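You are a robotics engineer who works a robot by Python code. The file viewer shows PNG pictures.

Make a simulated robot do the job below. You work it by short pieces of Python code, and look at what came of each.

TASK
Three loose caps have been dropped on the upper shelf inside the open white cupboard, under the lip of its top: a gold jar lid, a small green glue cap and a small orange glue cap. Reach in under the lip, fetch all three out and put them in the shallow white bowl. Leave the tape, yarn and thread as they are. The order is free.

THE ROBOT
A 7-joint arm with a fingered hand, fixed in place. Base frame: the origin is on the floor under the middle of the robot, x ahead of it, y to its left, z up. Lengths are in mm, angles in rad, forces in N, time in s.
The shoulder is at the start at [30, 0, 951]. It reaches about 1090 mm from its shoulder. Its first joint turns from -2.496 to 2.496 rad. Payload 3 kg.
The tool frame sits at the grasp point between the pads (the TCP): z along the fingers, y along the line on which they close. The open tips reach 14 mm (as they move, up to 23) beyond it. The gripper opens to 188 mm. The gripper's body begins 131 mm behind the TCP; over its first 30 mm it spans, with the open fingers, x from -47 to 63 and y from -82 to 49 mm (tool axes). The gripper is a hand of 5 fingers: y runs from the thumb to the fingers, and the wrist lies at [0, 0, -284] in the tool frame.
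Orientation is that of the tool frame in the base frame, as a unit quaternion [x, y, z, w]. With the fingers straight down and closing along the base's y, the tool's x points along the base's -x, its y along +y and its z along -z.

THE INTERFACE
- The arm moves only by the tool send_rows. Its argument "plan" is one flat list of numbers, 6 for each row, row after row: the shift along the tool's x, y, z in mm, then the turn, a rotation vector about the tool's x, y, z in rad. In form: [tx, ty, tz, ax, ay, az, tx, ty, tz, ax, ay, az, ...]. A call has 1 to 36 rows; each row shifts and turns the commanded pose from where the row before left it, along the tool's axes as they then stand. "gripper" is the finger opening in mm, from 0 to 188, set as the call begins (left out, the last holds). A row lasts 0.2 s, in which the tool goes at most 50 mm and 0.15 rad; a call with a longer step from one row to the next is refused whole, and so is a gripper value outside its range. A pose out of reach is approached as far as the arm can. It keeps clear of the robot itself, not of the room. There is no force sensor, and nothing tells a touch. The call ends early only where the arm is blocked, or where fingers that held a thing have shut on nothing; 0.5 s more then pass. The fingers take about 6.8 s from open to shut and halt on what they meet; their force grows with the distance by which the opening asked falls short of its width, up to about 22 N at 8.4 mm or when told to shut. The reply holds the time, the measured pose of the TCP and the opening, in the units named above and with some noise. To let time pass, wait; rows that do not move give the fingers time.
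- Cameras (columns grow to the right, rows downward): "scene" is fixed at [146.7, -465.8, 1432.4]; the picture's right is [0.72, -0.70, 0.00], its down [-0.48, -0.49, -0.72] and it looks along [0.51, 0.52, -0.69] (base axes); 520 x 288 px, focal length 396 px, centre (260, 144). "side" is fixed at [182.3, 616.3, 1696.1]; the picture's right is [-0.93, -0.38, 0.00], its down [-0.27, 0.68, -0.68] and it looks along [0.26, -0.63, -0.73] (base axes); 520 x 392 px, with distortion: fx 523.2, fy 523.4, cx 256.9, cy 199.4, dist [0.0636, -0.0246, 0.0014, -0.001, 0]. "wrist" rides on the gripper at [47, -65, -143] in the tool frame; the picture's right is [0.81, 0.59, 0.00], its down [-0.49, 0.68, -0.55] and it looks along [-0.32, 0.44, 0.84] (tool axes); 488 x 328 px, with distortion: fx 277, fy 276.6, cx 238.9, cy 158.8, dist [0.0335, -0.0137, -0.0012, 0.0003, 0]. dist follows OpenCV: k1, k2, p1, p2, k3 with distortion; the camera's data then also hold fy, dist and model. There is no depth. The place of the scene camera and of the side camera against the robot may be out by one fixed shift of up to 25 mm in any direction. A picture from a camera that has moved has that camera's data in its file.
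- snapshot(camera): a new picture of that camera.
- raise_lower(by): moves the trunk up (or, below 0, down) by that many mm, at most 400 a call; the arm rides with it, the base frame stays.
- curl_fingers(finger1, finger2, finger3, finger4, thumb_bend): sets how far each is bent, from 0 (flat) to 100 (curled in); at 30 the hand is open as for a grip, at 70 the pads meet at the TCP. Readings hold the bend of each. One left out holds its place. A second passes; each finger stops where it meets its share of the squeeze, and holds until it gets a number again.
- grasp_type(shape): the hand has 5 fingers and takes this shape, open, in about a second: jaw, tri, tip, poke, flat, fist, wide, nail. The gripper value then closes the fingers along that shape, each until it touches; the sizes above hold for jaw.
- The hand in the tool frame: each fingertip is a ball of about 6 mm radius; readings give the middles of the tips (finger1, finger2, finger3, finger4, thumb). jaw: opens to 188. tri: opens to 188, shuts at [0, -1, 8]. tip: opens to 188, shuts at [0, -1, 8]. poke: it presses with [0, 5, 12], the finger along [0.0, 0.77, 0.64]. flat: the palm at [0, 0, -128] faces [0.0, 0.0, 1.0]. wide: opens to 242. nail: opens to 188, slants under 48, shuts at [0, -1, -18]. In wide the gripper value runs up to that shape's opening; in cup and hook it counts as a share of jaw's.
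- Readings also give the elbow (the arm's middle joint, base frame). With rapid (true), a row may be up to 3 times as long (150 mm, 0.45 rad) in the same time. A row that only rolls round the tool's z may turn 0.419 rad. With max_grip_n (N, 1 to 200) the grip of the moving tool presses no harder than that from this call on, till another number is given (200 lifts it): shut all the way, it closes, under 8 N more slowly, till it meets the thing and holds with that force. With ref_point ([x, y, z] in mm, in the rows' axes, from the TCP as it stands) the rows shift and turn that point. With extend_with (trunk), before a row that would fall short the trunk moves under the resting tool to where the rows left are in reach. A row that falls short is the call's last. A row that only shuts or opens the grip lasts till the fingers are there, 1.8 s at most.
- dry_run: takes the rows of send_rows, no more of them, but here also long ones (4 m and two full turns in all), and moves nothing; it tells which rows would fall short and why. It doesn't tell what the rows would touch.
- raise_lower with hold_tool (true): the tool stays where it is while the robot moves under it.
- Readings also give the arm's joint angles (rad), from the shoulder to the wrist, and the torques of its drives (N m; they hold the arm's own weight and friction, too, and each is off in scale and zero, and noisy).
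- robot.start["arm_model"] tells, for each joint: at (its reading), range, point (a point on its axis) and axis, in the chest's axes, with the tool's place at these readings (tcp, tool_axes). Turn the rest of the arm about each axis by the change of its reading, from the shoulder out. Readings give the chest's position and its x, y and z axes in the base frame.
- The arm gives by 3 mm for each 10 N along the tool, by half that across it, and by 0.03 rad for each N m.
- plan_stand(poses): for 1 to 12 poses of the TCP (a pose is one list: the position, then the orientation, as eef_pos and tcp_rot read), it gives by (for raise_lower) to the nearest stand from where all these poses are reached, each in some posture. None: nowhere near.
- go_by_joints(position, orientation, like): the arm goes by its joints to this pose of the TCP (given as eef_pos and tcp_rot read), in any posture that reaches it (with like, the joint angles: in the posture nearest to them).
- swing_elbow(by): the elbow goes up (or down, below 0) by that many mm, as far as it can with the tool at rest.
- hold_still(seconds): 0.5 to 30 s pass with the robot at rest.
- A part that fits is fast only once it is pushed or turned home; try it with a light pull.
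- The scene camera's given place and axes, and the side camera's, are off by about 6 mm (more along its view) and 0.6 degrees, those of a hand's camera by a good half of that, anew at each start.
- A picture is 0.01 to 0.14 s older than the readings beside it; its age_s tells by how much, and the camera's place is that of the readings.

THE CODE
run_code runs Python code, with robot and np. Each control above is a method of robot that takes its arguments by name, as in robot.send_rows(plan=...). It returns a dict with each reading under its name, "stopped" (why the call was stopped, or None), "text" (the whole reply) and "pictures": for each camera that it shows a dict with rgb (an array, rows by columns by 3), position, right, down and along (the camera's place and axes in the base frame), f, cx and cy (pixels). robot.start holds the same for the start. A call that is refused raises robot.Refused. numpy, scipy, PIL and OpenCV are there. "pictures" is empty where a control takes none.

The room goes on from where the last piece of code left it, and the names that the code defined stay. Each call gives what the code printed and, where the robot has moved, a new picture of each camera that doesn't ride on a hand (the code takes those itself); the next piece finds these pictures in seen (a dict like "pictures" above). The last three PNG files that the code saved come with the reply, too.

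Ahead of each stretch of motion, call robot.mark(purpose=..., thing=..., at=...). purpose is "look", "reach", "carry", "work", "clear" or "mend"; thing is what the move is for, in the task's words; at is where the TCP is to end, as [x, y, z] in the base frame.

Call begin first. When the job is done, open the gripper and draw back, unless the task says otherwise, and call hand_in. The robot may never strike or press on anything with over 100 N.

Request:
begin()

```text
The code runs in /workdir/runs/start0.
time: 0.0
eef_pos: [446.6, -164.0, 1058.7]
tcp_rot: [0.0, 1.0, 0.0, 0.0]
width: 187.7
shape: jaw
bend: [30.0, 30.0, 30.0, 30.0, 30.0]
fingertips: [[94.7, -30.3, 8.4], [59.6, 80.6, 8.1], [-59.4, 81.9, 6.9], [-94.3, -31.0, 8.0], [-0.5, -100.0, 7.2]]
joint angles: [0.14, 0.136, 0.157, 0.271, -0.29, 0.545, -1.857]
joint torques: [-0.91, -12.46, -1.48, -3.78, -0.13, -0.17, 0.1]
elbow: [254.1, -109.6, 1412.0]
trunk travel left (down, up): [-60.0, 430.0]
chest position: [-1.3, -0.4, 1036.8]
chest axes: [[1.0, 0.0, 0.0], [0.0, 1.0, 0.0], [0.0, 0.0, 1.0]]
at 0 s; pictures: scene, side
```

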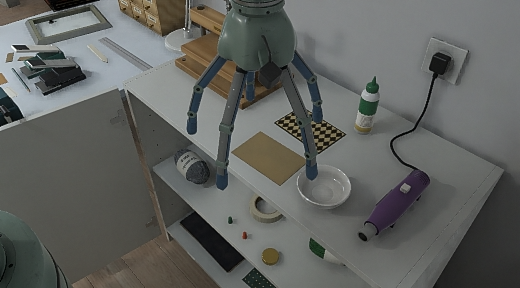

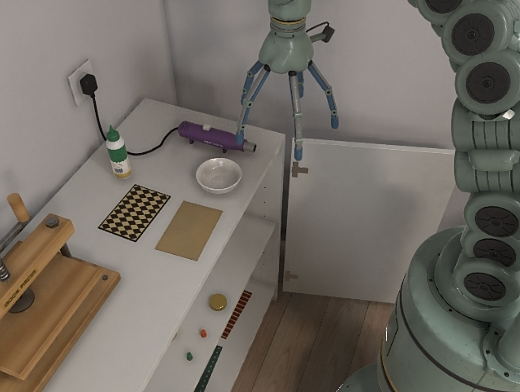

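```python
import numpy as np, cv2, json
from PIL import Image
S=robot.start
for k,v in S.items():
    if k!='pictures': print(k, v)
for k,p in S['pictures'].items():
    print(k,{a:b for a,b in p.items() if a!='rgb'})
def save(name,rgb,box=None,s=3):
    im=Image.fromarray(np.asarray(rgb).astype(np.uint8))
    if box: im=im.crop(box)
    im=im.resize((int(im.width*s),int(im.height*s)),Image.BICUBIC); im.save(name)
save('scene.png',S['pictures']['scene']['rgb'])
save('side.png',S['pictures']['side']['rgb'])
r=robot.snapshot(camera='wrist')
print({a:b for a,b in r['pictures']['wrist'].items() if a!='rgb'})
W0=r['pictures']['wrist']
save('wrist.png',W0['rgb'])
```

```text
stopped None
text time: 0.0
eef_pos: [446.6, -164.0, 1058.7]
tcp_rot: [0.0, 1.0, 0.0, 0.0]
width: 187.7
shape: jaw
bend: [30.0, 30.0, 30.0, 30.0, 30.0]
fingertips: [[94.7, -30.3, 8.4], [59.6, 80.6, 8.1], [-59.4, 81.9, 6.9], [-94.3, -31.0, 8.0], [-0.5, -100.0, 7.2]]
joint angles: [0.14, 0.136, 0.157, 0.271, -0.29, 0.545, -1.857]
joint torques: [-0.91, -12.46, -1.48, -3.78, -0.13, -0.17, 0.1]
elbow: [254.1, -109.6, 1412.0]
trunk travel left (down, up): [-60.0, 430.0]
chest position: [-1.3, -0.4, 1036.8]
chest axes: [[1.0, 0.0, 0.0], [0.0, 1.0, 0.0], [0.0, 0.0, 1.0]]
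time 0.0
eef_pos [446.6, -164.0, 1058.7]
tcp_rot [0.0, 1.0, 0.0, 0.0]
width 187.7
shape jaw
bend [30.0, 30.0, 30.0, 30.0, 30.0]
fingertips [[94.7, -30.3, 8.4], [59.6, 80.6, 8.1], [-59.4, 81.9, 6.9], [-94.3, -31.0, 8.0], [-0.5, -100.0, 7.2]]
joint angles [0.14, 0.136, 0.157, 0.271, -0.29, 0.545, -1.857]
joint torques [-0.91, -12.46, -1.48, -3.78, -0.13, -0.17, 0.1]
elbow [254.1, -109.6, 1412.0]
trunk travel left (down, up) [-60.0, 430.0]
chest position [-1.3, -0.4, 1036.8]
chest axes [[1.0, 0.0, 0.0], [0.0, 1.0, 0.0], [0.0, 0.0, 1.0]]
arm_model {'at': [0.14032, 0.13561, 0.15743, 0.27, -0.28903, 0.54454, -1.8579], 'range': [[-2.46091, 2.46091], [-0.41888, 0.64577], [-0.62832, 0.62832], [-0.29671, 0.64577], [-2.86234, 2.86234], [-0.68068, 0.68068], [-3.00197, 3.00197]], 'point': [[30.0, 0.0, -85.0], [54.2, -3.4, 118.4], [100.1, -19.5, 229.1], [253.1, -107.7, 378.8], [311.1, -124.8, 382.6], [446.6, -164.8, 306.1], [446.6, -164.8, 246.1]], 'axis': [[0.0, 0.0, -1.0], [0.4197, 2.9705, 0.0], [1.8187, -0.257, -0.7914], [1.0175, 3.6973, 1.1378], [0.9572, -0.2826, 0.0623], [0.8494, 2.8772, 0.0], [-0.0004, 0.0001, -1.0]], 'slides': [False, False, False, False, False, False, False], 'tcp': [446.5, -164.8, 22.3], 'tool_axes': [[-1.0, 0.0, 0.0004], [0.0, 1.0, 0.0001], [-0.0004, 0.0001, -1.0]]}
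scene {'position': array([ 146.7, -465.8, 1432.4]), 'right': array([ 0.7173, -0.6968,  0.    ]), 'down': array([-0.48  , -0.4941, -0.7249]), 'along': array([ 0.5051,  0.52  , -0.6888]), 'f': 395.6, 'cx': 260.0, 'cy': 144.0, 'age_s': 0.031}
wrist {'position': array([ 399.5, -229.7, 1202. ]), 'right': array([-0.8082,  0.589 , -0.0009]), 'down': array([0.493 , 0.6774, 0.5461]), 'along': array([ 0.3222,  0.4408, -0.8377]), 'f': 277.0, 'cx': 238.9, 'cy': 158.8, 'fy': 276.6, 'dist': array([ 0.0335, -0.0137, -0.0012,  0.0003,  0.    ]), 'model': 'radial', 'age_s': 0.045}
side {'position': array([ 182.3,  616.3, 1696.1]), 'right': array([-0.9265, -0.3764,  0.    ]), 'down': array([-0.2747,  0.6762, -0.6836]), 'along': array([ 0.2573, -0.6334, -0.7298]), 'f': 523.2, 'cx': 256.9, 'cy': 199.4, 'fy': 523.4, 'dist': array([ 0.0636, -0.0246,  0.0014, -0.001 ,  0.    ]), 'model': 'radial', 'age_s': 0.037}
{'position': array([ 399.5, -229.7, 1202. ]), 'right': array([-0.8082,  0.589 , -0.0009]), 'down': array([0.493 , 0.6774, 0.5461]), 'along': array([ 0.3222,  0.4408, -0.8377]), 'f': 277.0, 'cx': 238.9, 'cy': 158.8, 'fy': 276.6, 'dist': array([ 0.0335, -0.0137, -0.0012,  0.0003,  0.    ]), 'model': 'radial', 'age_s': 0.045}
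at 0 s; pictures: scene.png, side.png, wrist.png
```

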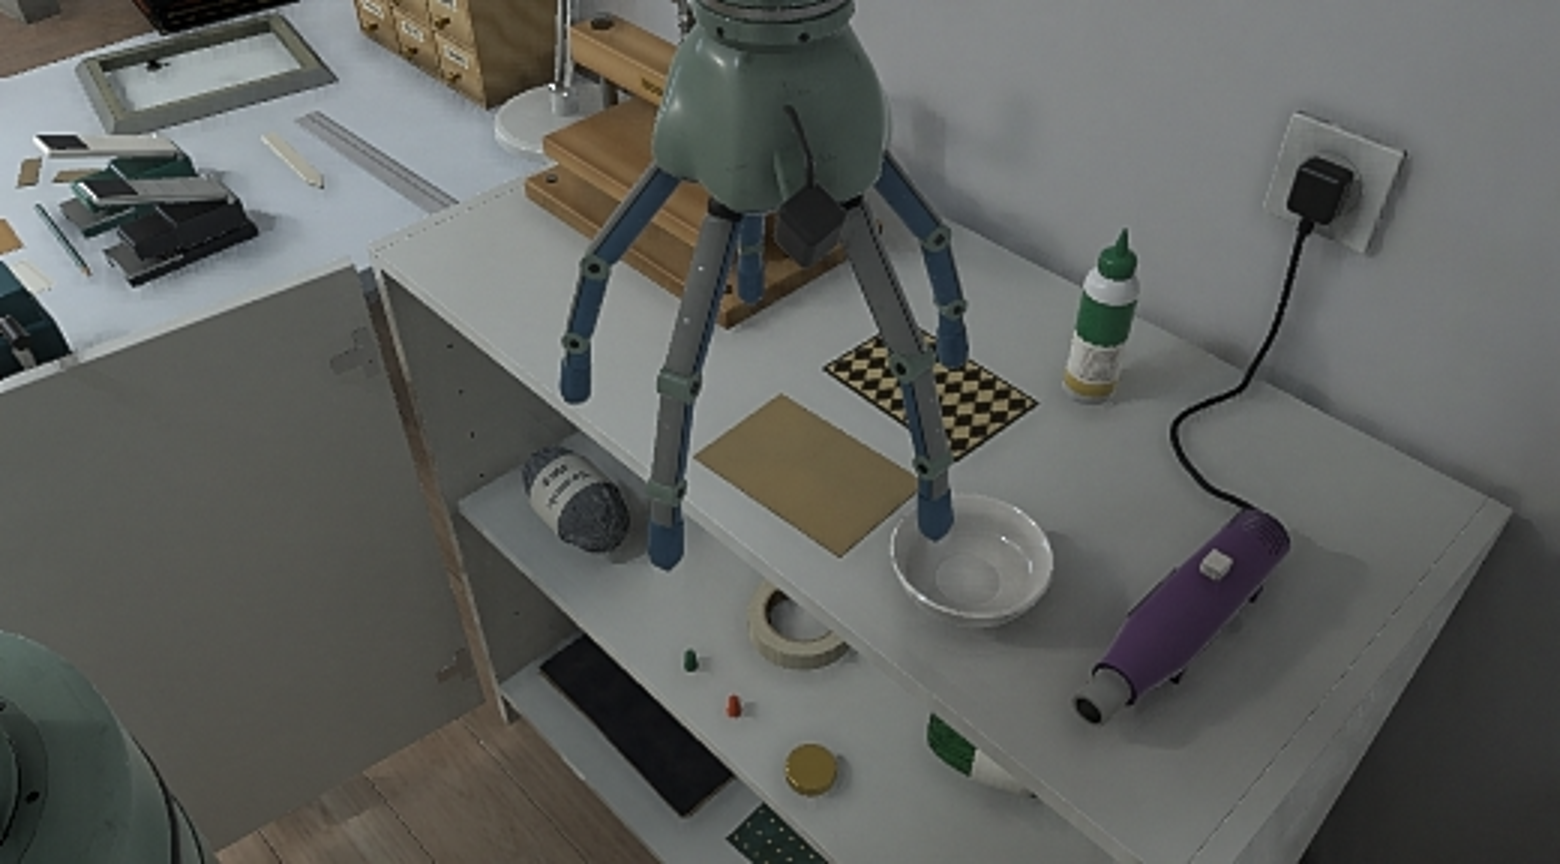

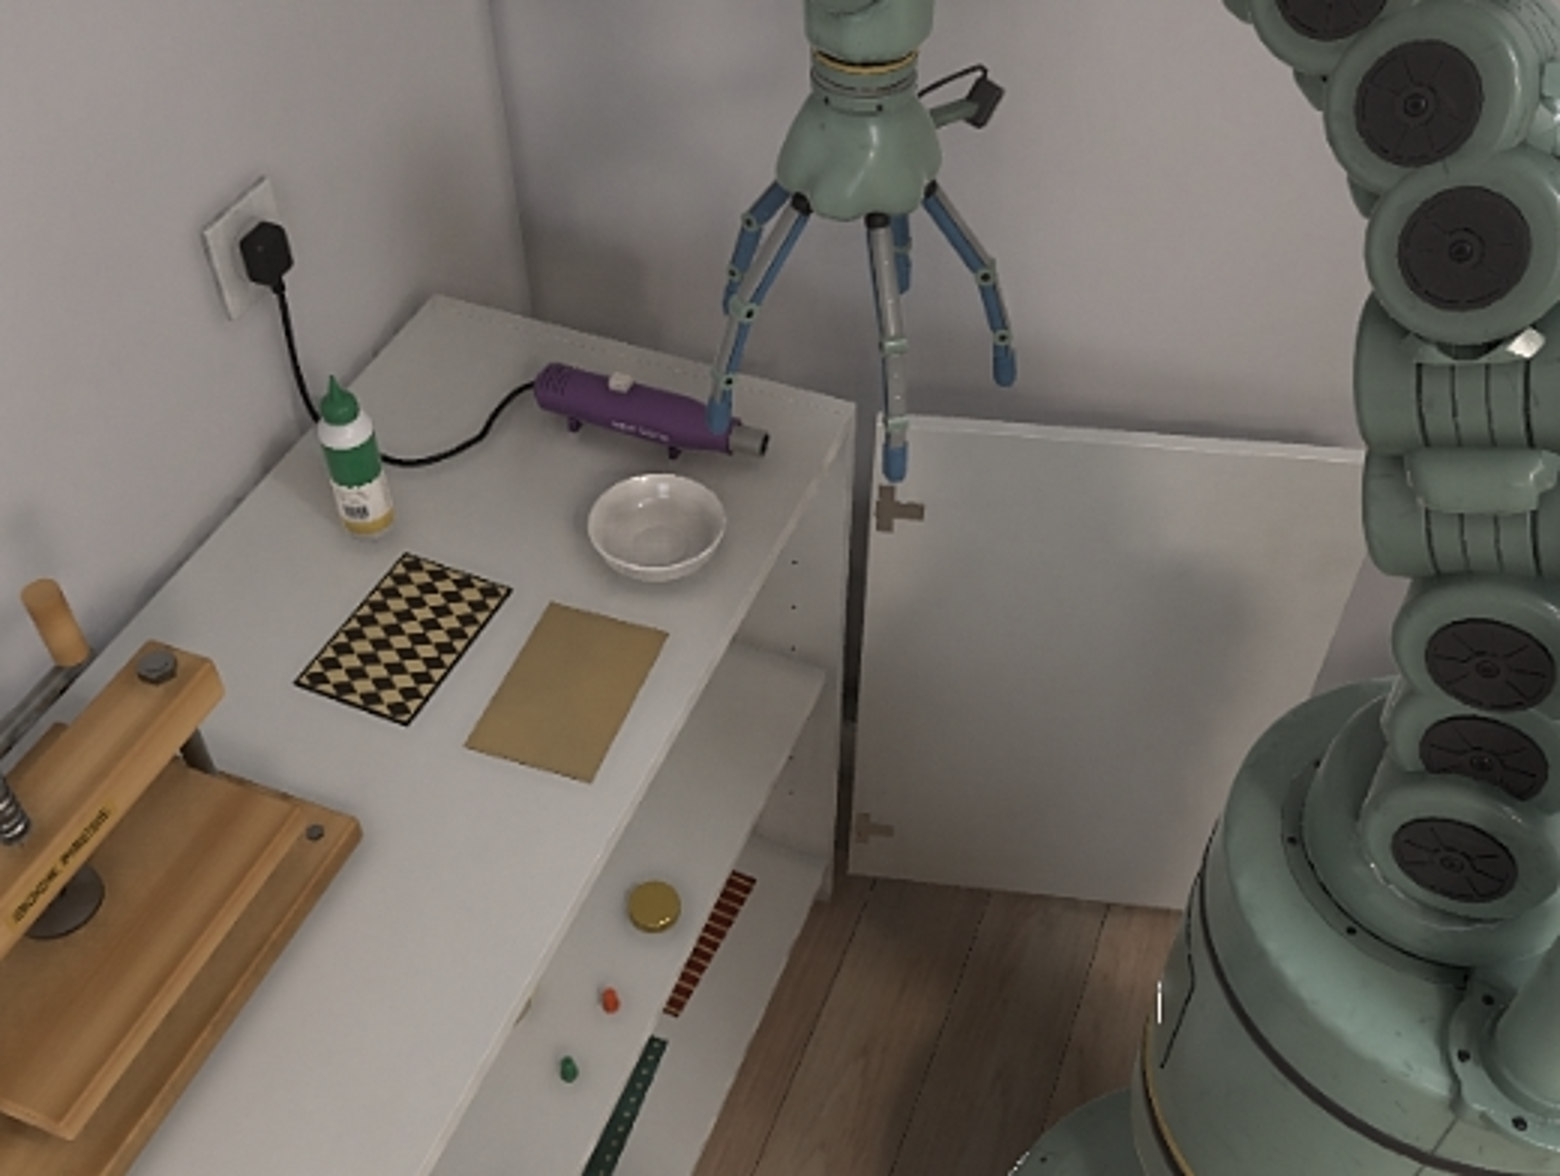

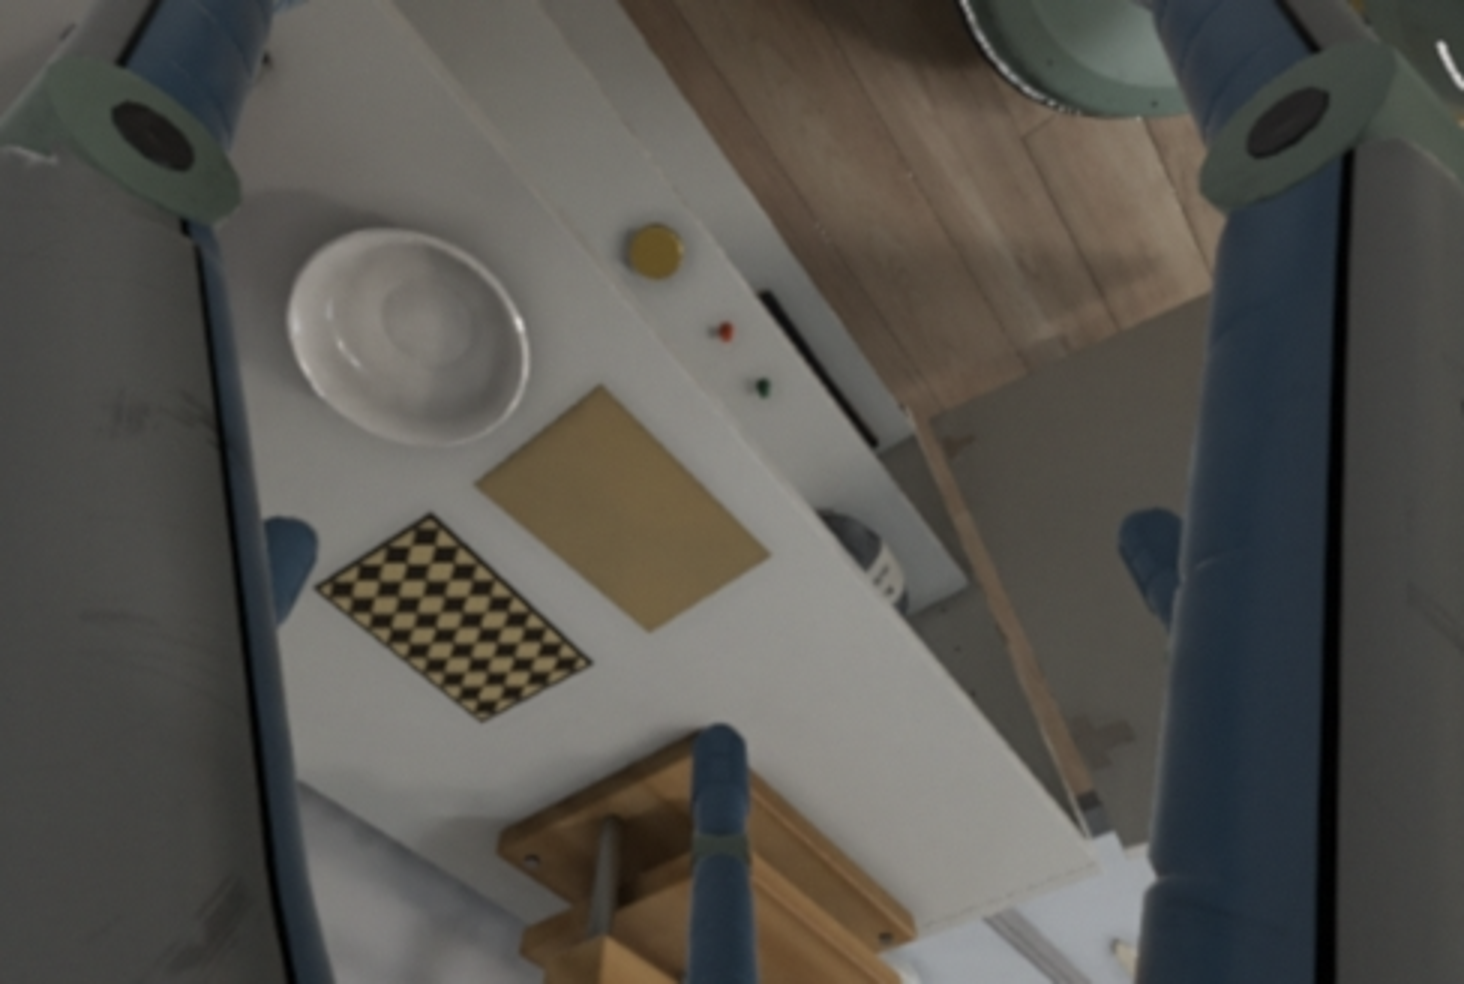

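```python
def snap(cam,n=6):
    ps=[robot.snapshot(camera=cam)['pictures'][cam] for _ in range(n)]
    p=dict(ps[0]); p['rgb']=np.mean([q['rgb'].astype(float) for q in ps],0)
    for k in ['position','right','down','along']:
        p[k]=np.mean([q[k] for q in ps],0)
    return p
P0={c:snap(c) for c in ['scene','side','wrist']}
from PIL import ImageDraw
def crop(name,rgb,box,s=8,grid=10,gain=1.0,pts=None):
    a=np.clip(np.asarray(rgb,float)*gain,0,255).astype(np.uint8)
    im=Image.fromarray(a).crop(box); im=im.resize((im.width*s,im.height*s),Image.BICUBIC)
    d=ImageDraw.Draw(im)
    # coords: pixel centre = integer
    if grid:
      for x in range((box[0]//grid+1)*grid,box[2],grid):
        X=(x-box[0]+.5)*s; d.line([(X,0),(X,8)],fill=(255,255,0)); d.text((X+2,8),str(x),fill=(255,255,0))
        for y in range((box[1]//grid+1)*grid,box[3],grid):
            Y=(y-box[1]+.5)*s; d.point((X,Y),fill=(255,255,0)); d.point((X+1,Y),fill=(255,255,0))
      for y in range((box[1]//grid+1)*grid,box[3],grid):
        Y=(y-box[1]+.5)*s; d.line([(0,Y),(8,Y)],fill=(255,255,0)); d.text((10,Y-5),str(y),fill=(255,255,0))
    if pts is not None:
        for (x,y) in pts:
            X=(x-box[0]+.5)*s;Y=(y-box[1]+.5)*s; d.ellipse([X-2,Y-2,X+2,Y+2],outline=(255,0,255))
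    im.save(name); return im
crop('a.png',P0['scene']['rgb'],(170,90,370,288),7,gain=1.4)
crop('b.png',P0['side']['rgb'],(85,120,305,380),6,gain=1.4)
crop('c.png',P0['wrist']['rgb'],(85,55,335,255),6,gain=1.4)
print(robot.snapshot(camera='side')['time'])
```

```text
Traceback (most recent call last):
  File "code2", line 29, in <module>
    print(robot.snapshot(camera='side')['time'])
          ~~~~~~~~~~~~~~~~~~~~~~~~~~~~~^^^^^^^^
KeyError: 'time'
at 0 s; pictures: a.png, b.png, c.png
```

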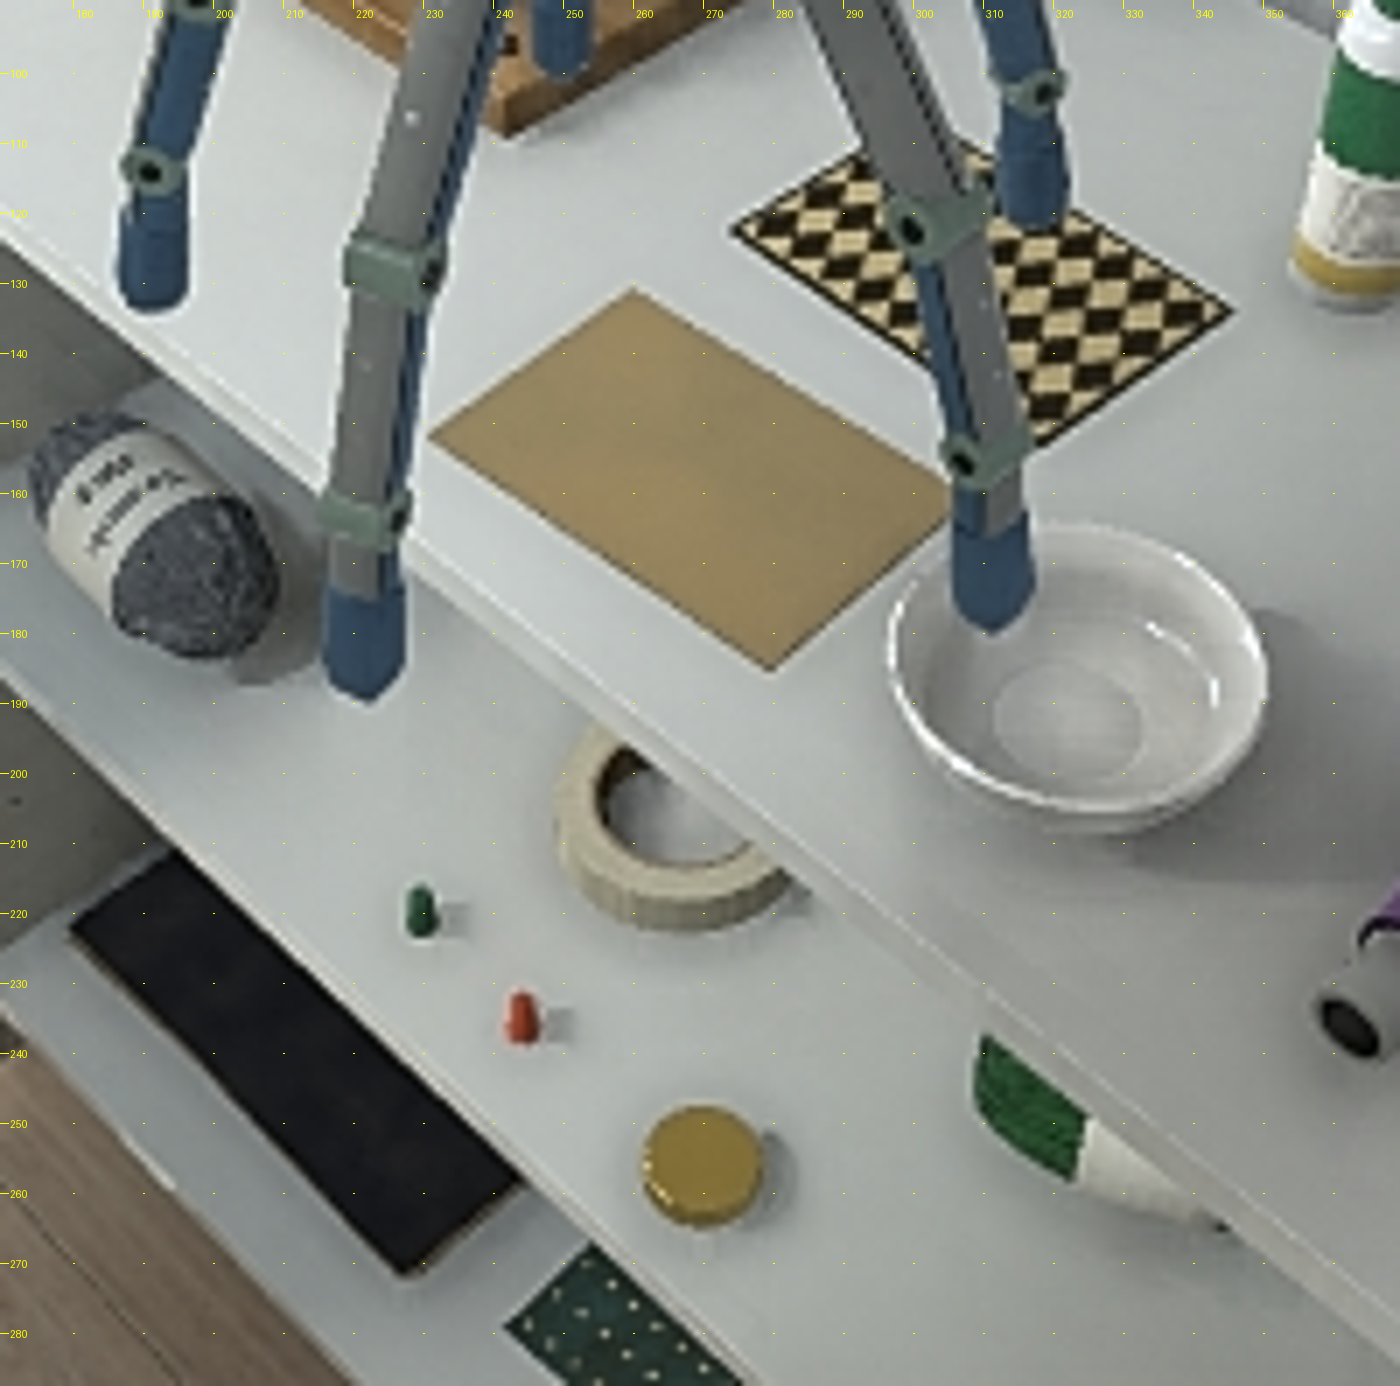

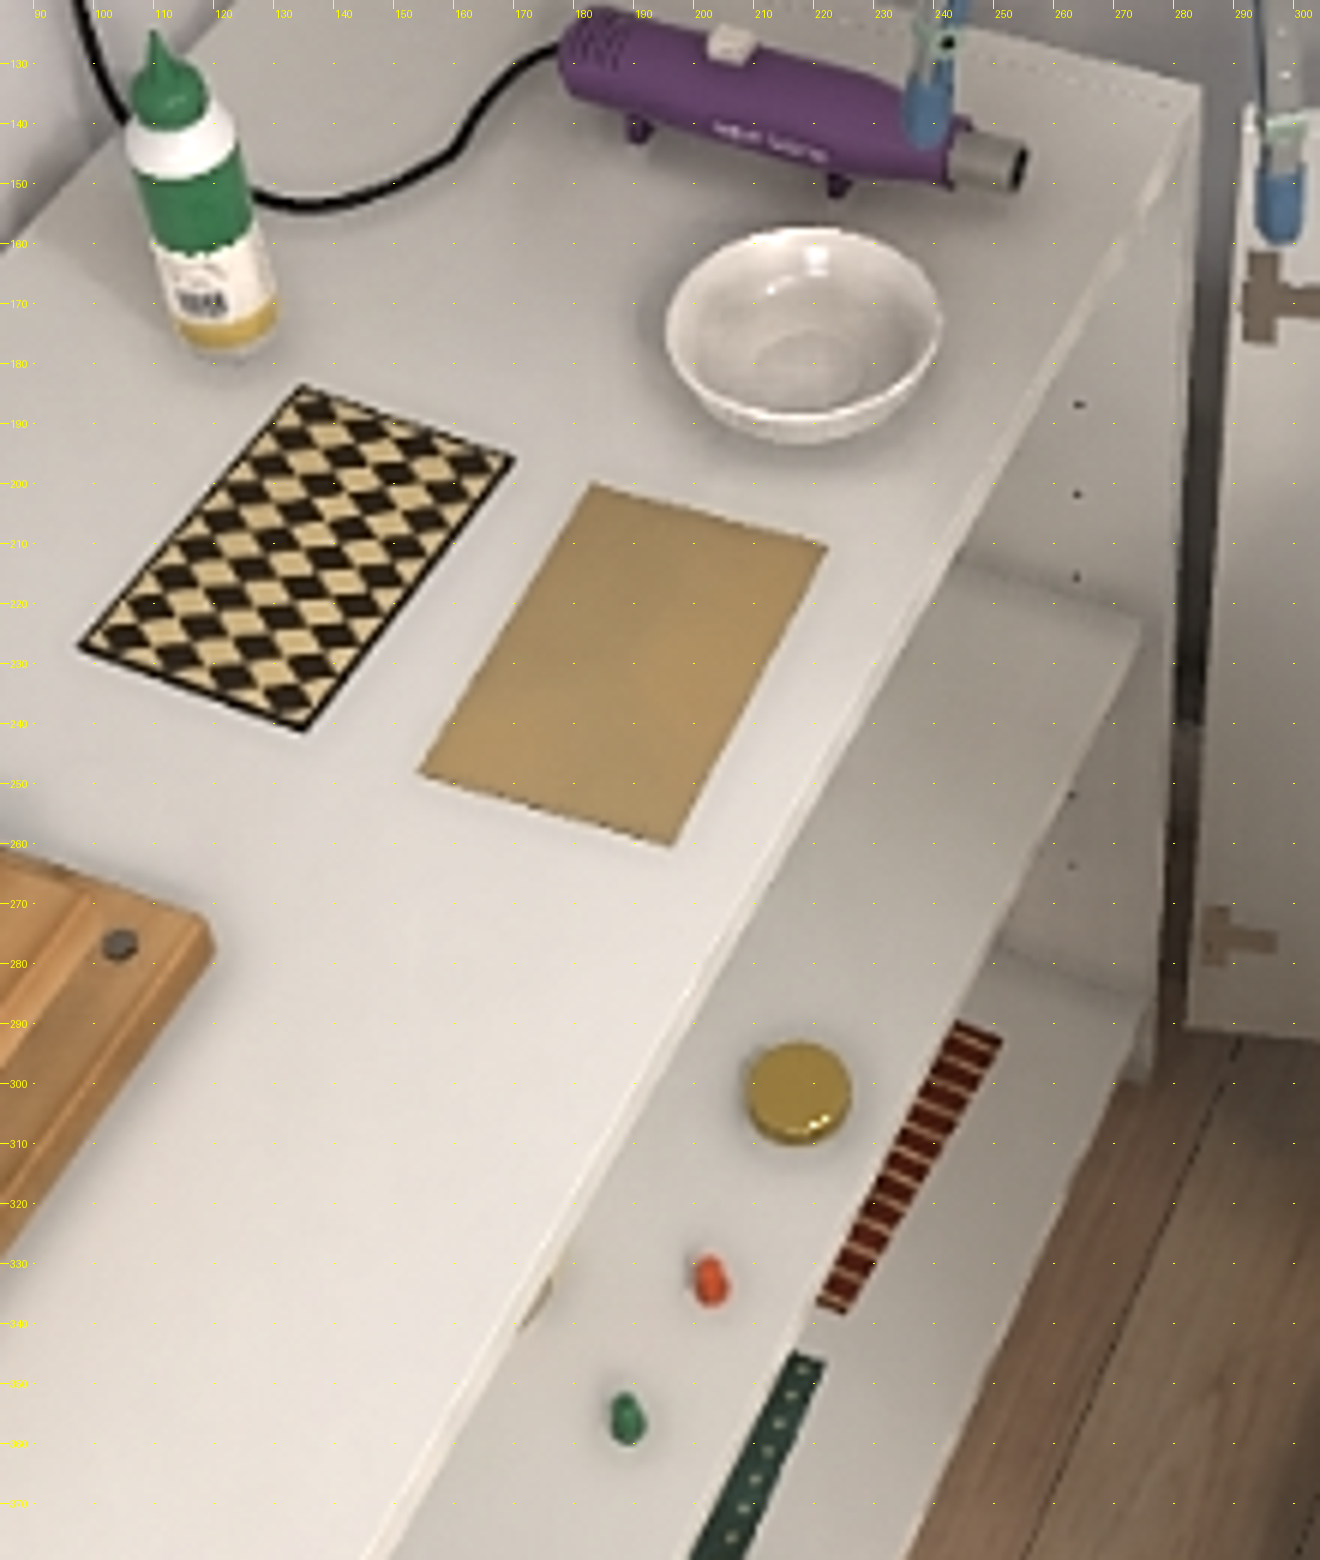

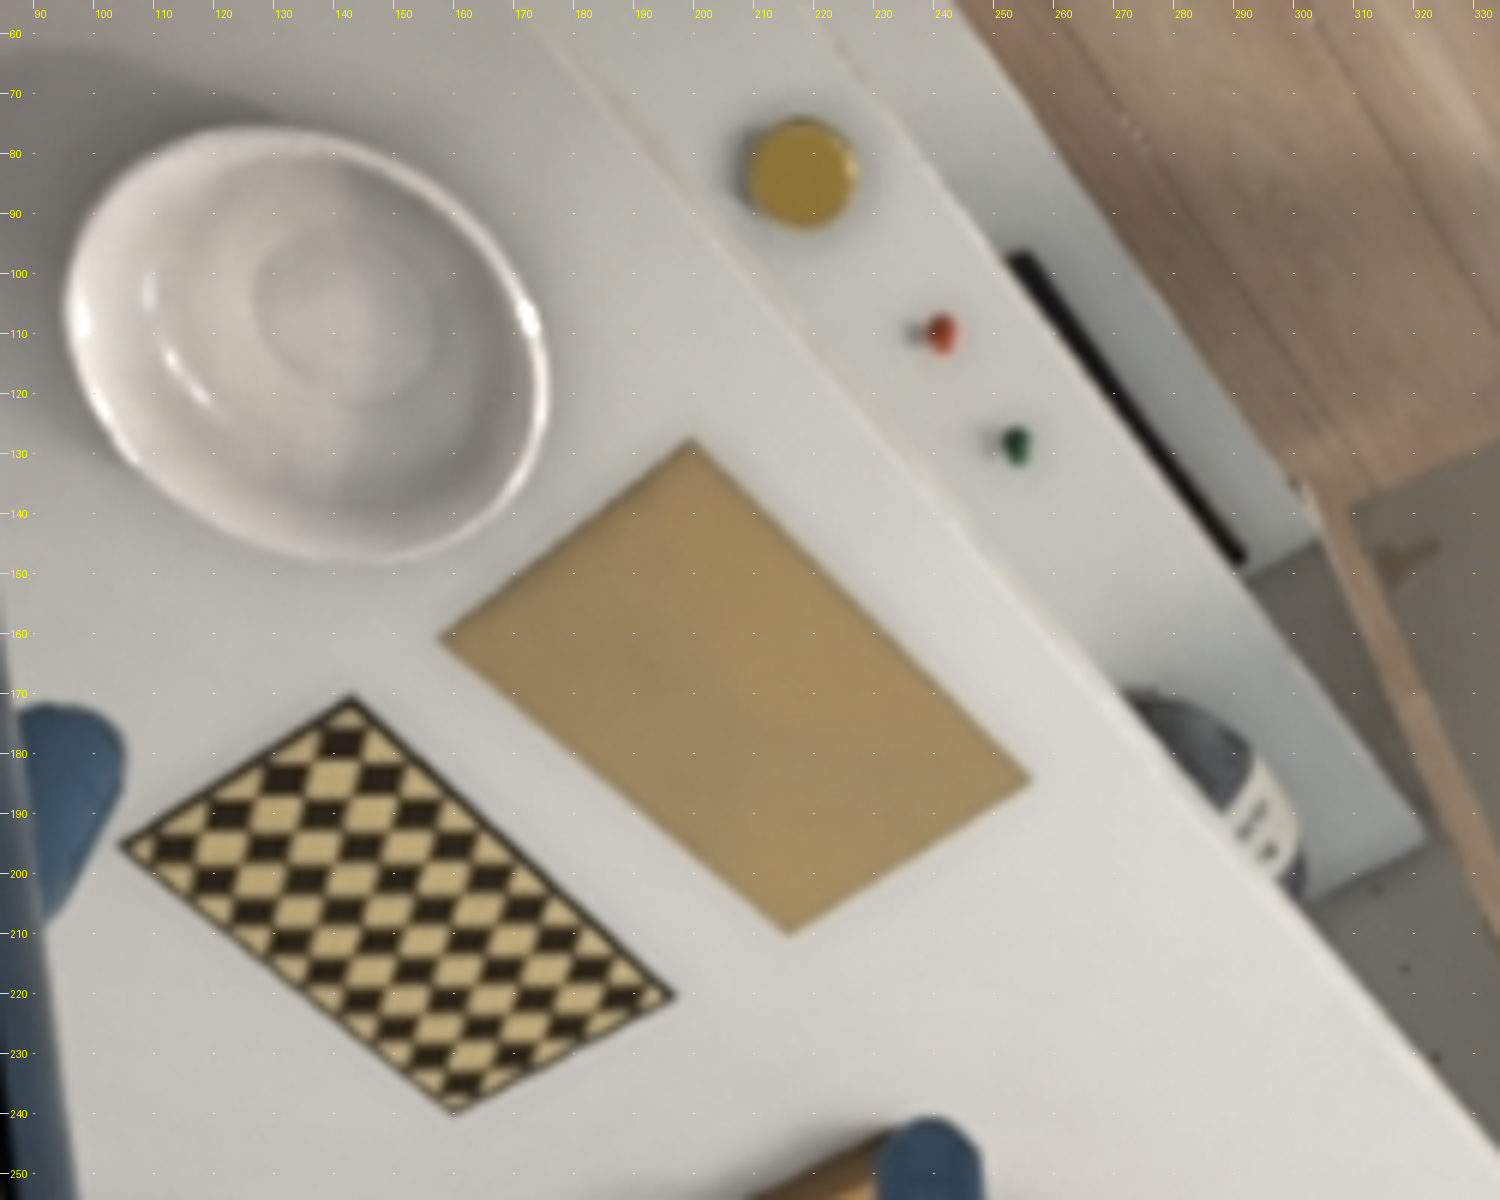

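```python
from scipy.spatial.transform import Rotation as Rot
from scipy.optimize import least_squares
def camR(p): return np.array([p['right'],p['down'],p['along']],float)
def orth(R):
    u,s,v=np.linalg.svd(R); return u@v
def proj(p,X,corr=None):
    X=np.atleast_2d(np.asarray(X,float)); R=orth(camR(p)); c=np.array(p['position'],float)
    if corr is not None:
        c=c+R.T@corr[:3]; R=Rot.from_rotvec(corr[3:6]).as_matrix()@R
    q=(X-c)@R.T; x=q[:,0]/q[:,2]; y=q[:,1]/q[:,2]
    if 'dist' in p:
        k1,k2,p1,p2,k3=p['dist']; r2=x*x+y*y; f=1+k1*r2+k2*r2**2+k3*r2**3
        x,y=x*f+2*p1*x*y+p2*(r2+2*x*x), y*f+p1*(r2+2*y*y)+2*p2*x*y
    return np.stack([p['f']*x+p['cx'],p.get('fy',p['f'])*y+p['cy']],1)
def ray(p,uv,corr=None):
    R=orth(camR(p)); c=np.array(p['position'],float)
    if corr is not None:
        c=c+R.T@corr[:3]; R=Rot.from_rotvec(corr[3:6]).as_matrix()@R
    K=np.array([[p['f'],0,p['cx']],[0,p.get('fy',p['f']),p['cy']],[0,0,1]])
    xy=cv2.undistortPoints(np.array([[uv]],float),K,np.array(p.get('dist',np.zeros(5)),float))[0,0]
    d=R.T@np.array([xy[0],xy[1],1]); return c,d/np.linalg.norm(d)
def tri(rays):
    A=np.zeros((3,3));b=np.zeros(3)
    for c,d in rays:
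        M=np.eye(3)-np.outer(d,d);A+=M;b+=M@c
    X=np.linalg.solve(A,b); return X,[round(float(np.linalg.norm(np.cross(X-c,d))),1) for c,d in rays]
def onz(p,uv,z,corr=None):
    c,d=ray(p,uv,corr); return c+d*(z-c[2])/d[2]
a=lambda X,Y:(170+X/7-.5,90+Y/7-.5)
b=lambda X,Y:(85+X/6-.5,120+Y/6-.5)
c=lambda X,Y:(85+X/6-.5,55+Y/6-.5)
t3=lambda X,Y:(X/3-.5,Y/3-.5)
obs={'K1':dict(scene=a(427,436),side=b(673,848),wrist=c(1034,780)),
'K2':dict(scene=a(633,287),side=b(416,772),wrist=c(790,938)),
'K3':dict(scene=a(770,671),side=b(829,547),wrist=c(692,435)),
'K4':dict(side=b(592,482),wrist=c(436,638)),
'C1':dict(scene=a(728,230),side=b(305,733),wrist=c(679,996)),
'C2':dict(side=b(76,648),wrist=c(455,1117)),
'C3':dict(side=b(517,457),wrist=c(352,692)),
'C4':dict(scene=a(1236,311),side=b(301,383),wrist=c(116,846)),
'green':dict(scene=a(422,912),side=b(627,1418),wrist=c(1016,445)),
'orange':dict(scene=a(521,1018),side=b(710,1281),wrist=c(942,333)),
'lid':dict(scene=a(703,1160),side=b(799,1088),wrist=c(803,176)),
'bowl':dict(scene=a(1077,668),side=b(804,325),wrist=c(307,344)),
'topFL':dict(scene=t3(368,247),wrist=t3(1100,868)),
'shelfFL':dict(scene=t3(458,502),wrist=c(1427,838)),
}
for k,o in obs.items():
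    X,e=tri([ray(P0[cn],uv) for cn,uv in o.items()]); print(k,X.round(1),e)
def tipsW(r):
    return np.array(r['eef_pos'])+Rot.from_quat(r['tcp_rot']).apply(np.array(r['fingertips']))
T0=tipsW(S)
for cn in P0: print(cn,proj(P0[cn],T0).round(1))
crop('a.png',P0['scene']['rgb'],(175,80,335,200),8,gain=1.4,pts=proj(P0['scene'],T0))
crop('b.png',P0['side']['rgb'],(220,0,360,170),8,gain=1.4,pts=proj(P0['side'],T0))
crop('c.png',P0['wrist']['rgb'],(60,140,420,328),4,gain=1.4,pts=proj(P0['wrist'],T0),grid=20)
```

```text
K1 [554.6  47.5 794. ] [5.4, 2.9, 8.1]
K2 [654.3  52.5 796.4] [6.6, 2.6, 9.0]
K3 [ 562.8 -103.2  794. ] [5.8, 2.5, 8.0]
K4 [664.5 -98.5 799.7] [6.0, 6.0]
C1 [700.6  51.3 796.2] [7.0, 2.5, 9.4]
C2 [801.   48.7 802.5] [6.8, 6.8]
C3 [697.7 -99.4 800.2] [5.9, 5.9]
C4 [ 794.3 -102.5  799.1] [8.1, 2.6, 10.7]
green [579.4 103.4 448.9] [6.4, 2.8, 8.7]
orange [574.4  33.5 449. ] [7.0, 2.2, 8.5]
lid [579.5 -67.2 452.8] [6.4, 3.0, 9.0]
bowl [ 607.8 -183.4  825.8] [7.2, 1.8, 8.9]
topFL [528.6 500.2 778.8] [6.7, 6.7]
shelfFL [550.4 512.6 387.5] [2.9, 2.9]
scene [[227.3 178.5]
 [196.2 125.3]
 [254.1  91. ]
 [321.7 113.6]
 [317.1 168.6]]
side [[332.3 121.3]
 [296.8 151.7]
 [237.4 135.9]
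 [243.8  99.2]
 [298.   90.6]]
wrist [[370.5 -23.4]
 [382.7 174. ]
 [240.1 245.5]
 [ 99.6 174.4]
 [108.4 -23.9]]
at 0 s; pictures: a.png, b.png, c.png
```

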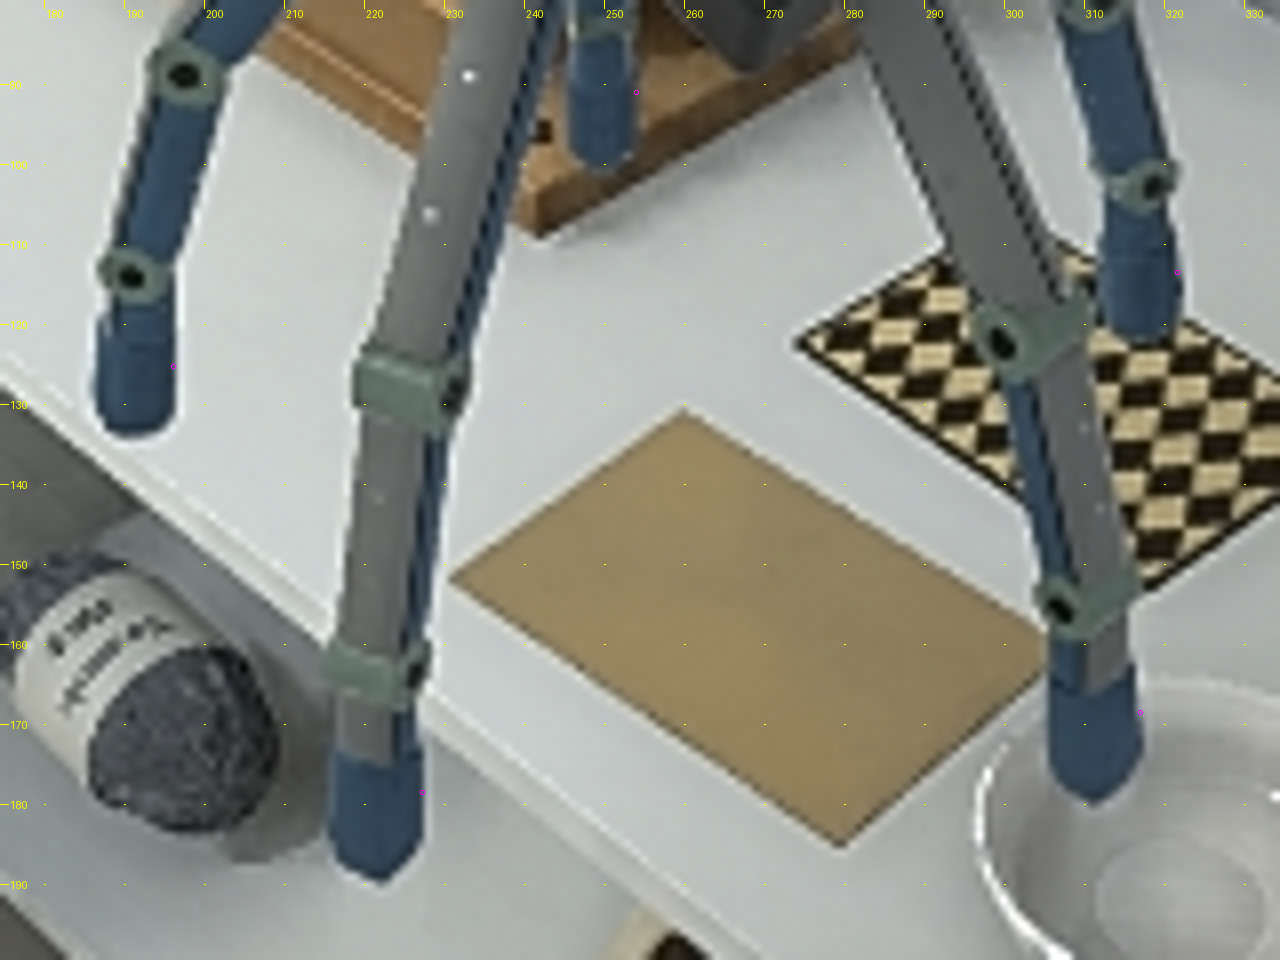

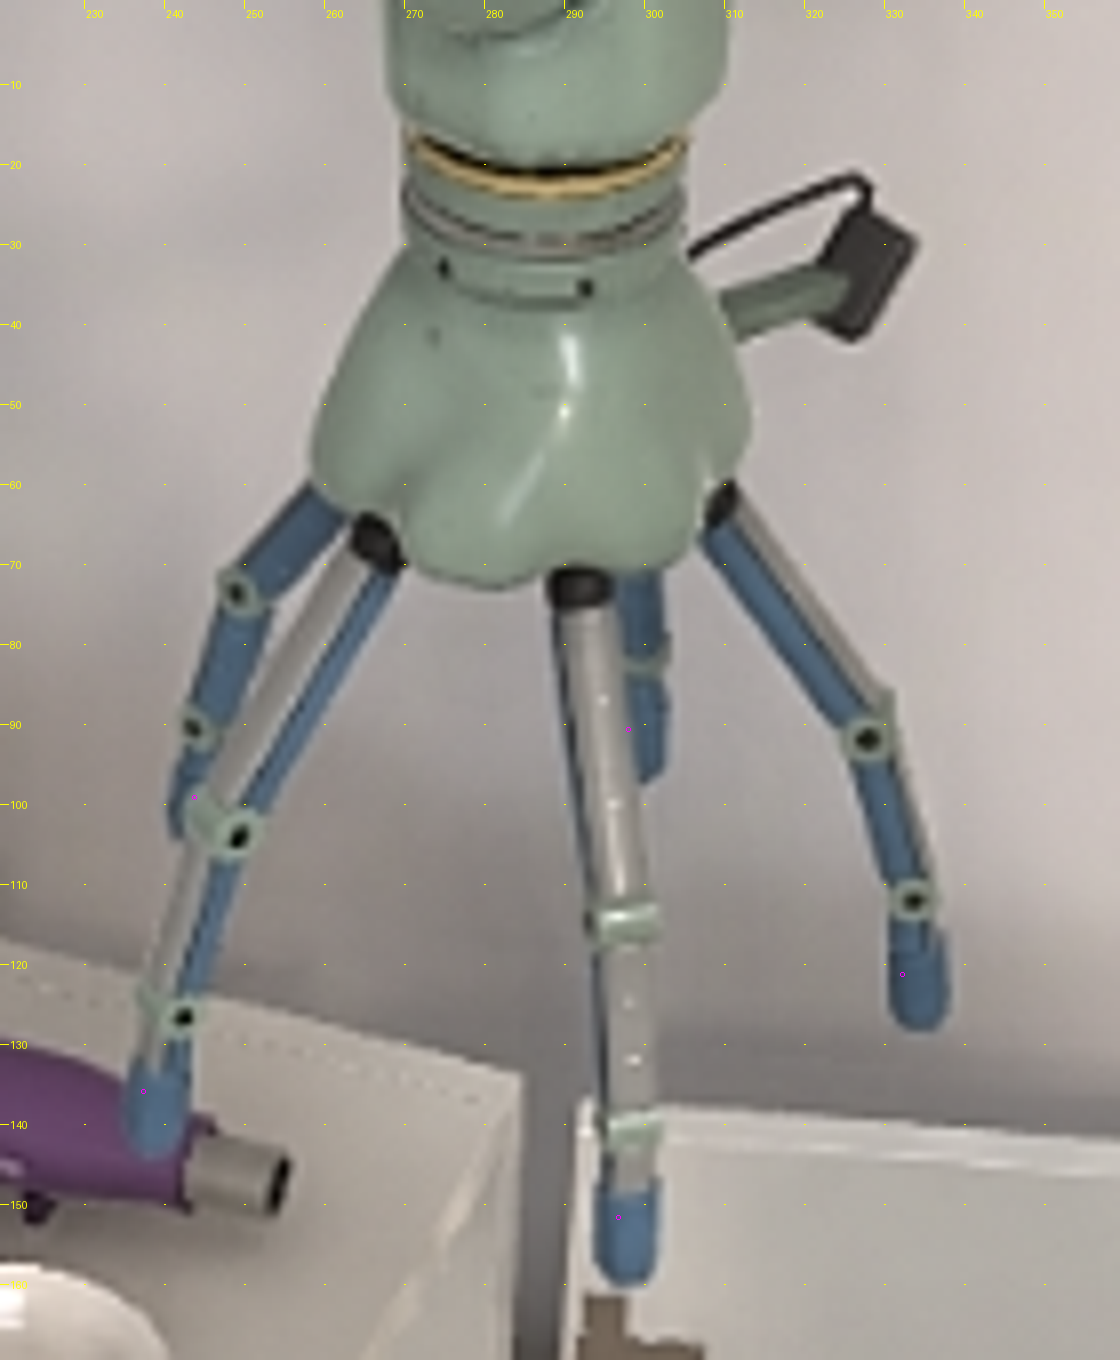

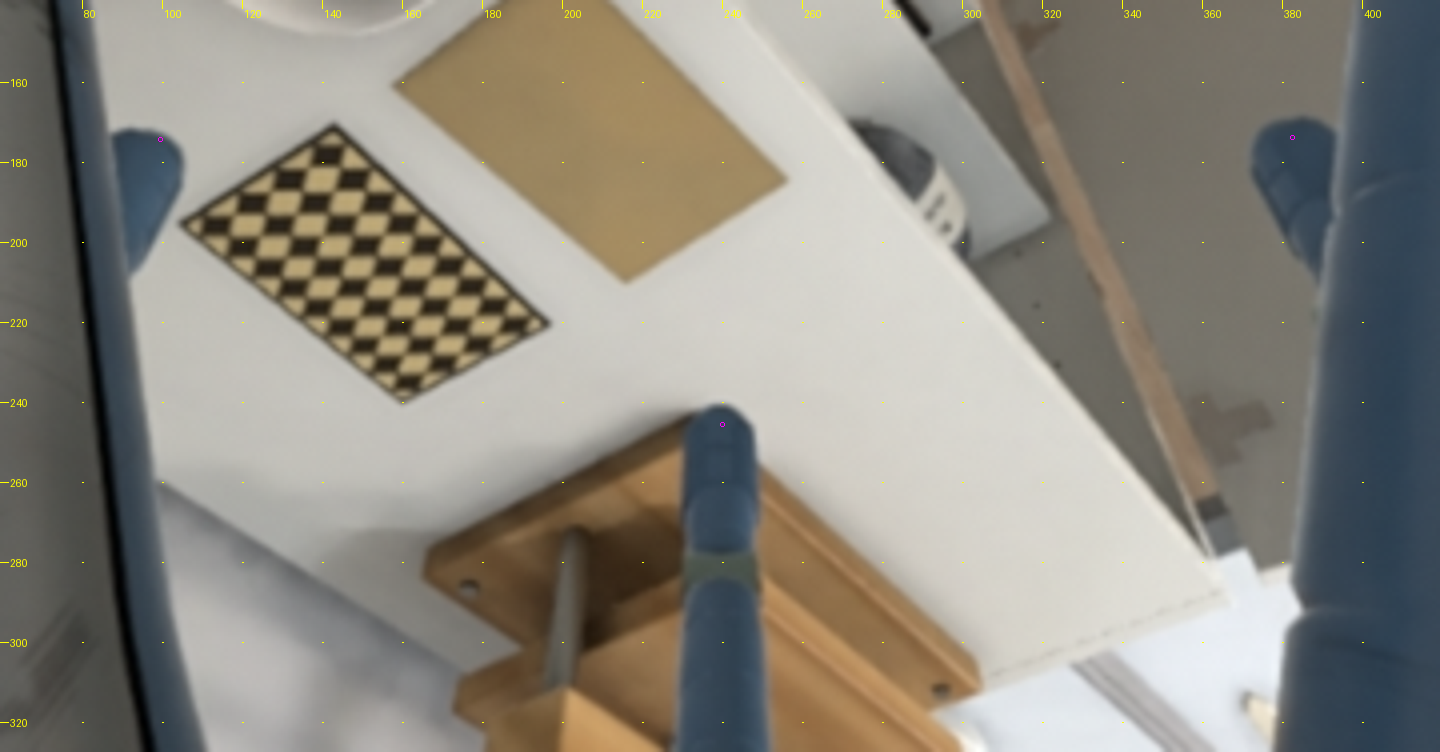

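```python
tipobs=[('scene',P0['scene'],T0[i],uv,0.8) for i,uv in enumerate([(221.4,184.6),(191.2,130),(249.7,97),(317,118.3),(311.2,175)])]
tipobs+=[('side',P0['side'],T0[i],uv,0.8) for i,uv in [(0,(334.3,125)),(1,(297.9,156.6)),(2,(238.9,141)),(4,(299.7,94.3))]]
tipobs+=[('wrist',P0['wrist'],T0[i],uv,2.5) for i,uv in [(1,(383,177)),(2,(239.5,248)),(3,(96,179))]]
OBS=[(k,cn,P0[cn],uv,0.4 if k[0] in 'KC' else (1.5 if k in('topFL','shelfFL','bowl') else 0.6)) for k,o in obs.items() for cn,uv in o.items()]
def bundle(OBS,tipobs,verbose=True):
    names=sorted(set(o[0] for o in OBS))
    X0=np.array([tri([ray(o[2],o[3]) for o in OBS if o[0]==n])[0] for n in names])
    cams=['scene','side','wrist']
    def unpack(v):
        sh=v[18:21]; co={}
        for i,cn in enumerate(cams):
            cc=v[6*i:6*i+6].copy()
            if cn!='wrist': cc[:3]+=orth(camR(P0[cn]))@sh
            co[cn]=cc
        return co,dict(zip(names,v[22:].reshape(-1,3)))
    def res(v):
        co,X=unpack(v); r=[]
        for k,cn,p,uv,s in OBS: r+=list((proj(p,X[k],co[cn])[0]-uv)/s)
        for cn,p,T,uv,s in tipobs: r+=list((proj(p,T,co[cn])[0]-uv)/s)
        for i,cn in enumerate(cams):
            f=0.55 if cn=='wrist' else 1
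            r+=list(v[6*i:6*i+3]/(np.array([3.5,3.5,6])*f))+list(v[6*i+3:6*i+6]/(0.007*f))
        r+=list(v[18:21]/12)
        for k in names:
            if k[0] in 'KC': r.append((X[k][2]-v[21])/0.4)
        return np.array(r)
    v0=np.r_[np.zeros(21),795,X0.ravel()]
    s=least_squares(res,v0,x_scale='jac')
    co,X=unpack(s.x); sd=np.sqrt(np.diag(np.linalg.inv(s.jac.T@s.jac)))
    if verbose:
        print('cost',s.cost,'n',len(s.fun),len(v0),'shift',s.x[18:21].round(1),'top',s.x[21].round(1))
        for cn in cams: print(cn,co[cn].round(4))
        for i,n in enumerate(names): print(n,X[n].round(1),sd[22+3*i:25+3*i].round(1))
    return co,X
CO,XX=bundle(OBS,tipobs)
```

```text
cost 11.162645277680351 n 127 64 shift [ 5.1 -6.5  7.3] top 803.1
scene [ 7.9848e+00 -6.0152e+00 -3.6217e+00 -3.5000e-03  1.0000e-03  3.2000e-03]
side [-1.05740e+00 -1.18266e+01  2.81450e+00  2.90000e-03  1.80000e-03
  1.20000e-03]
wrist [ 0.4166 -1.3262  2.8412 -0.0035 -0.0032 -0.0054]
C1 [701.6  47.8 803. ] [2.  1.6 2.2]
C2 [801.3  45.1 803.2] [2.6 1.8 2.2]
C3 [ 696.8 -101.8  803.1] [2.  1.3 2.2]
C4 [ 796.7 -104.6  803.3] [2.6 1.4 2.2]
K1 [555.9  43.  802.9] [1.4 1.4 2.2]
K2 [655.6  48.8 803.1] [1.8 1.5 2.2]
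K3 [ 563.8 -106.2  803. ] [1.3 1.1 2.2]
K4 [ 663.7 -101.   803.2] [1.9 1.2 2.2]
bowl [ 608.8 -185.9  833.1] [3.  1.9 4.4]
green [580.5  99.6 459.4] [2.6 2.4 5.5]
lid [580.4 -69.6 464. ] [2.5 1.9 5.6]
orange [575.4  30.2 459.9] [2.5 2.2 5.5]
shelfFL [533.6 448.8 458.8] [11.2 34.2 37. ]
topFL [526.5 480.7 793.2] [ 7.6 26.2 16.1]
at 0 s; pictures: none, as the robot has not moved
```

```python
np.set_printoptions(suppress=True,linewidth=160)
def oz(cn,uv,z): return onz(P0[cn],uv,z,CO[cn]).round(1)
print('top edge side',[oz('side',u,803) for u in [b(1200,88),b(940,560),b(680,990),b(365,1550)]])
print('top edge scene',[oz('scene',u,803) for u in [t3(368,247),a(0,228),a(600,685),a(1400,1330)]])
print('shelf edge side',[oz('side',u,450) for u in [b(1143,625),b(950,1020),b(790,1355)]])
print('shelf edge scene',[oz('scene',u,450) for u in [t3(458,502),a(190,840),a(530,1170)]])
print('shelf edge wrist',[oz('wrist',u,450) for u in [c(1427,838),c(1000,265),c(1235,568)]])
print('right door top',[oz('side',u,800) for u in [t3(880,412),t3(1360,452)]])
print('left door top',[oz('scene',u,800) for u in [t3(352,262),t3(0,388)]])
print('tape',[oz('scene',u,474) for u in [a(555,800),a(680,897),a(680,800)]])
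print('thread',[oz('scene',u,470) for u in [a(975,1090),a(1080,1180),a(1225,1228)]])
print('yarn',[oz('scene',u,490) for u in [a(90,470),a(200,580)]])
print('bowl rim',[oz('side',u,835) for u in [b(665,325),b(943,322),b(804,227),b(804,424)]])
print('bowl rim',[oz('scene',u,835) for u in [a(886,655),a(1268,680),a(1077,522),a(1080,812)]])
print('bowl floor',oz('scene',a(1067,720),807),oz('wrist',c(345,318),807),oz('side',b(806,368),807))
ims=[crop('a.png',P0['scene']['rgb'],(218,208,288,272),16,grid=5,gain=1.5),crop('b.png',P0['side']['rgb'],(175,285,235,365),16,grid=5,gain=1.5),crop('c.png',P0['wrist']['rgb'],(200,68,265,138),16,grid=5,gain=1.5)]
```

```text
top edge side [array([ 526.1, -414.8,  803. ]), array([ 521.9, -115.5,  803. ]), array([526.2,  96.1, 803. ]), array([524. , 305.2, 803. ])]
top edge scene [array([520.4, 465.6, 803. ]), array([515.6, 227.4, 803. ]), array([523.3, -74.4, 803. ]), array([ 522.4, -360.9,  803. ])]
shelf edge side [array([ 537.1, -397.6,  450. ]), array([ 534.6, -137. ,  450. ]), array([531.5,  44.1, 450. ])]
shelf edge scene [array([537. , 457.2, 450. ]), array([536. , 206.2, 450. ]), array([534., -19., 450.])]
shelf edge wrist [array([535.1, 456.5, 450. ]), array([535.7,  21.2, 450. ]), array([531.3, 230.6, 450. ])]
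right door top [array([ 503. , -416.3,  800. ]), array([ 106.1, -520. ,  800. ])]
left door top [array([499.1, 458.5, 800. ]), array([202.6, 497.9, 800. ])]
tape [array([655.1,  96.3, 474. ]), array([658.1,  21.6, 474. ]), array([694.5,  58.3, 474. ])]
thread [array([ 679.2, -125.5,  470. ]), array([ 678.1, -180.5,  470. ]), array([ 702.3, -232.4,  470. ])]
yarn [array([621.1, 389.5, 490. ]), array([615.3, 295.3, 490. ])]
bowl rim [array([ 659.8, -162.5,  835. ]), array([ 558.9, -205.6,  835. ]), array([ 633.3, -235.2,  835. ]), array([ 586., -134.,  835.])]
bowl rim [array([ 571.7, -143.2,  835. ]), array([ 643.3, -225.2,  835. ]), array([ 652.6, -147.6,  835. ]), array([ 567.9, -218.1,  835. ])]
bowl floor [ 610.8 -182.1  807. ] [ 610.4 -183.3  807. ] [ 611.4 -186.6  807. ]
at 0 s; pictures: a.png, b.png, c.png
```

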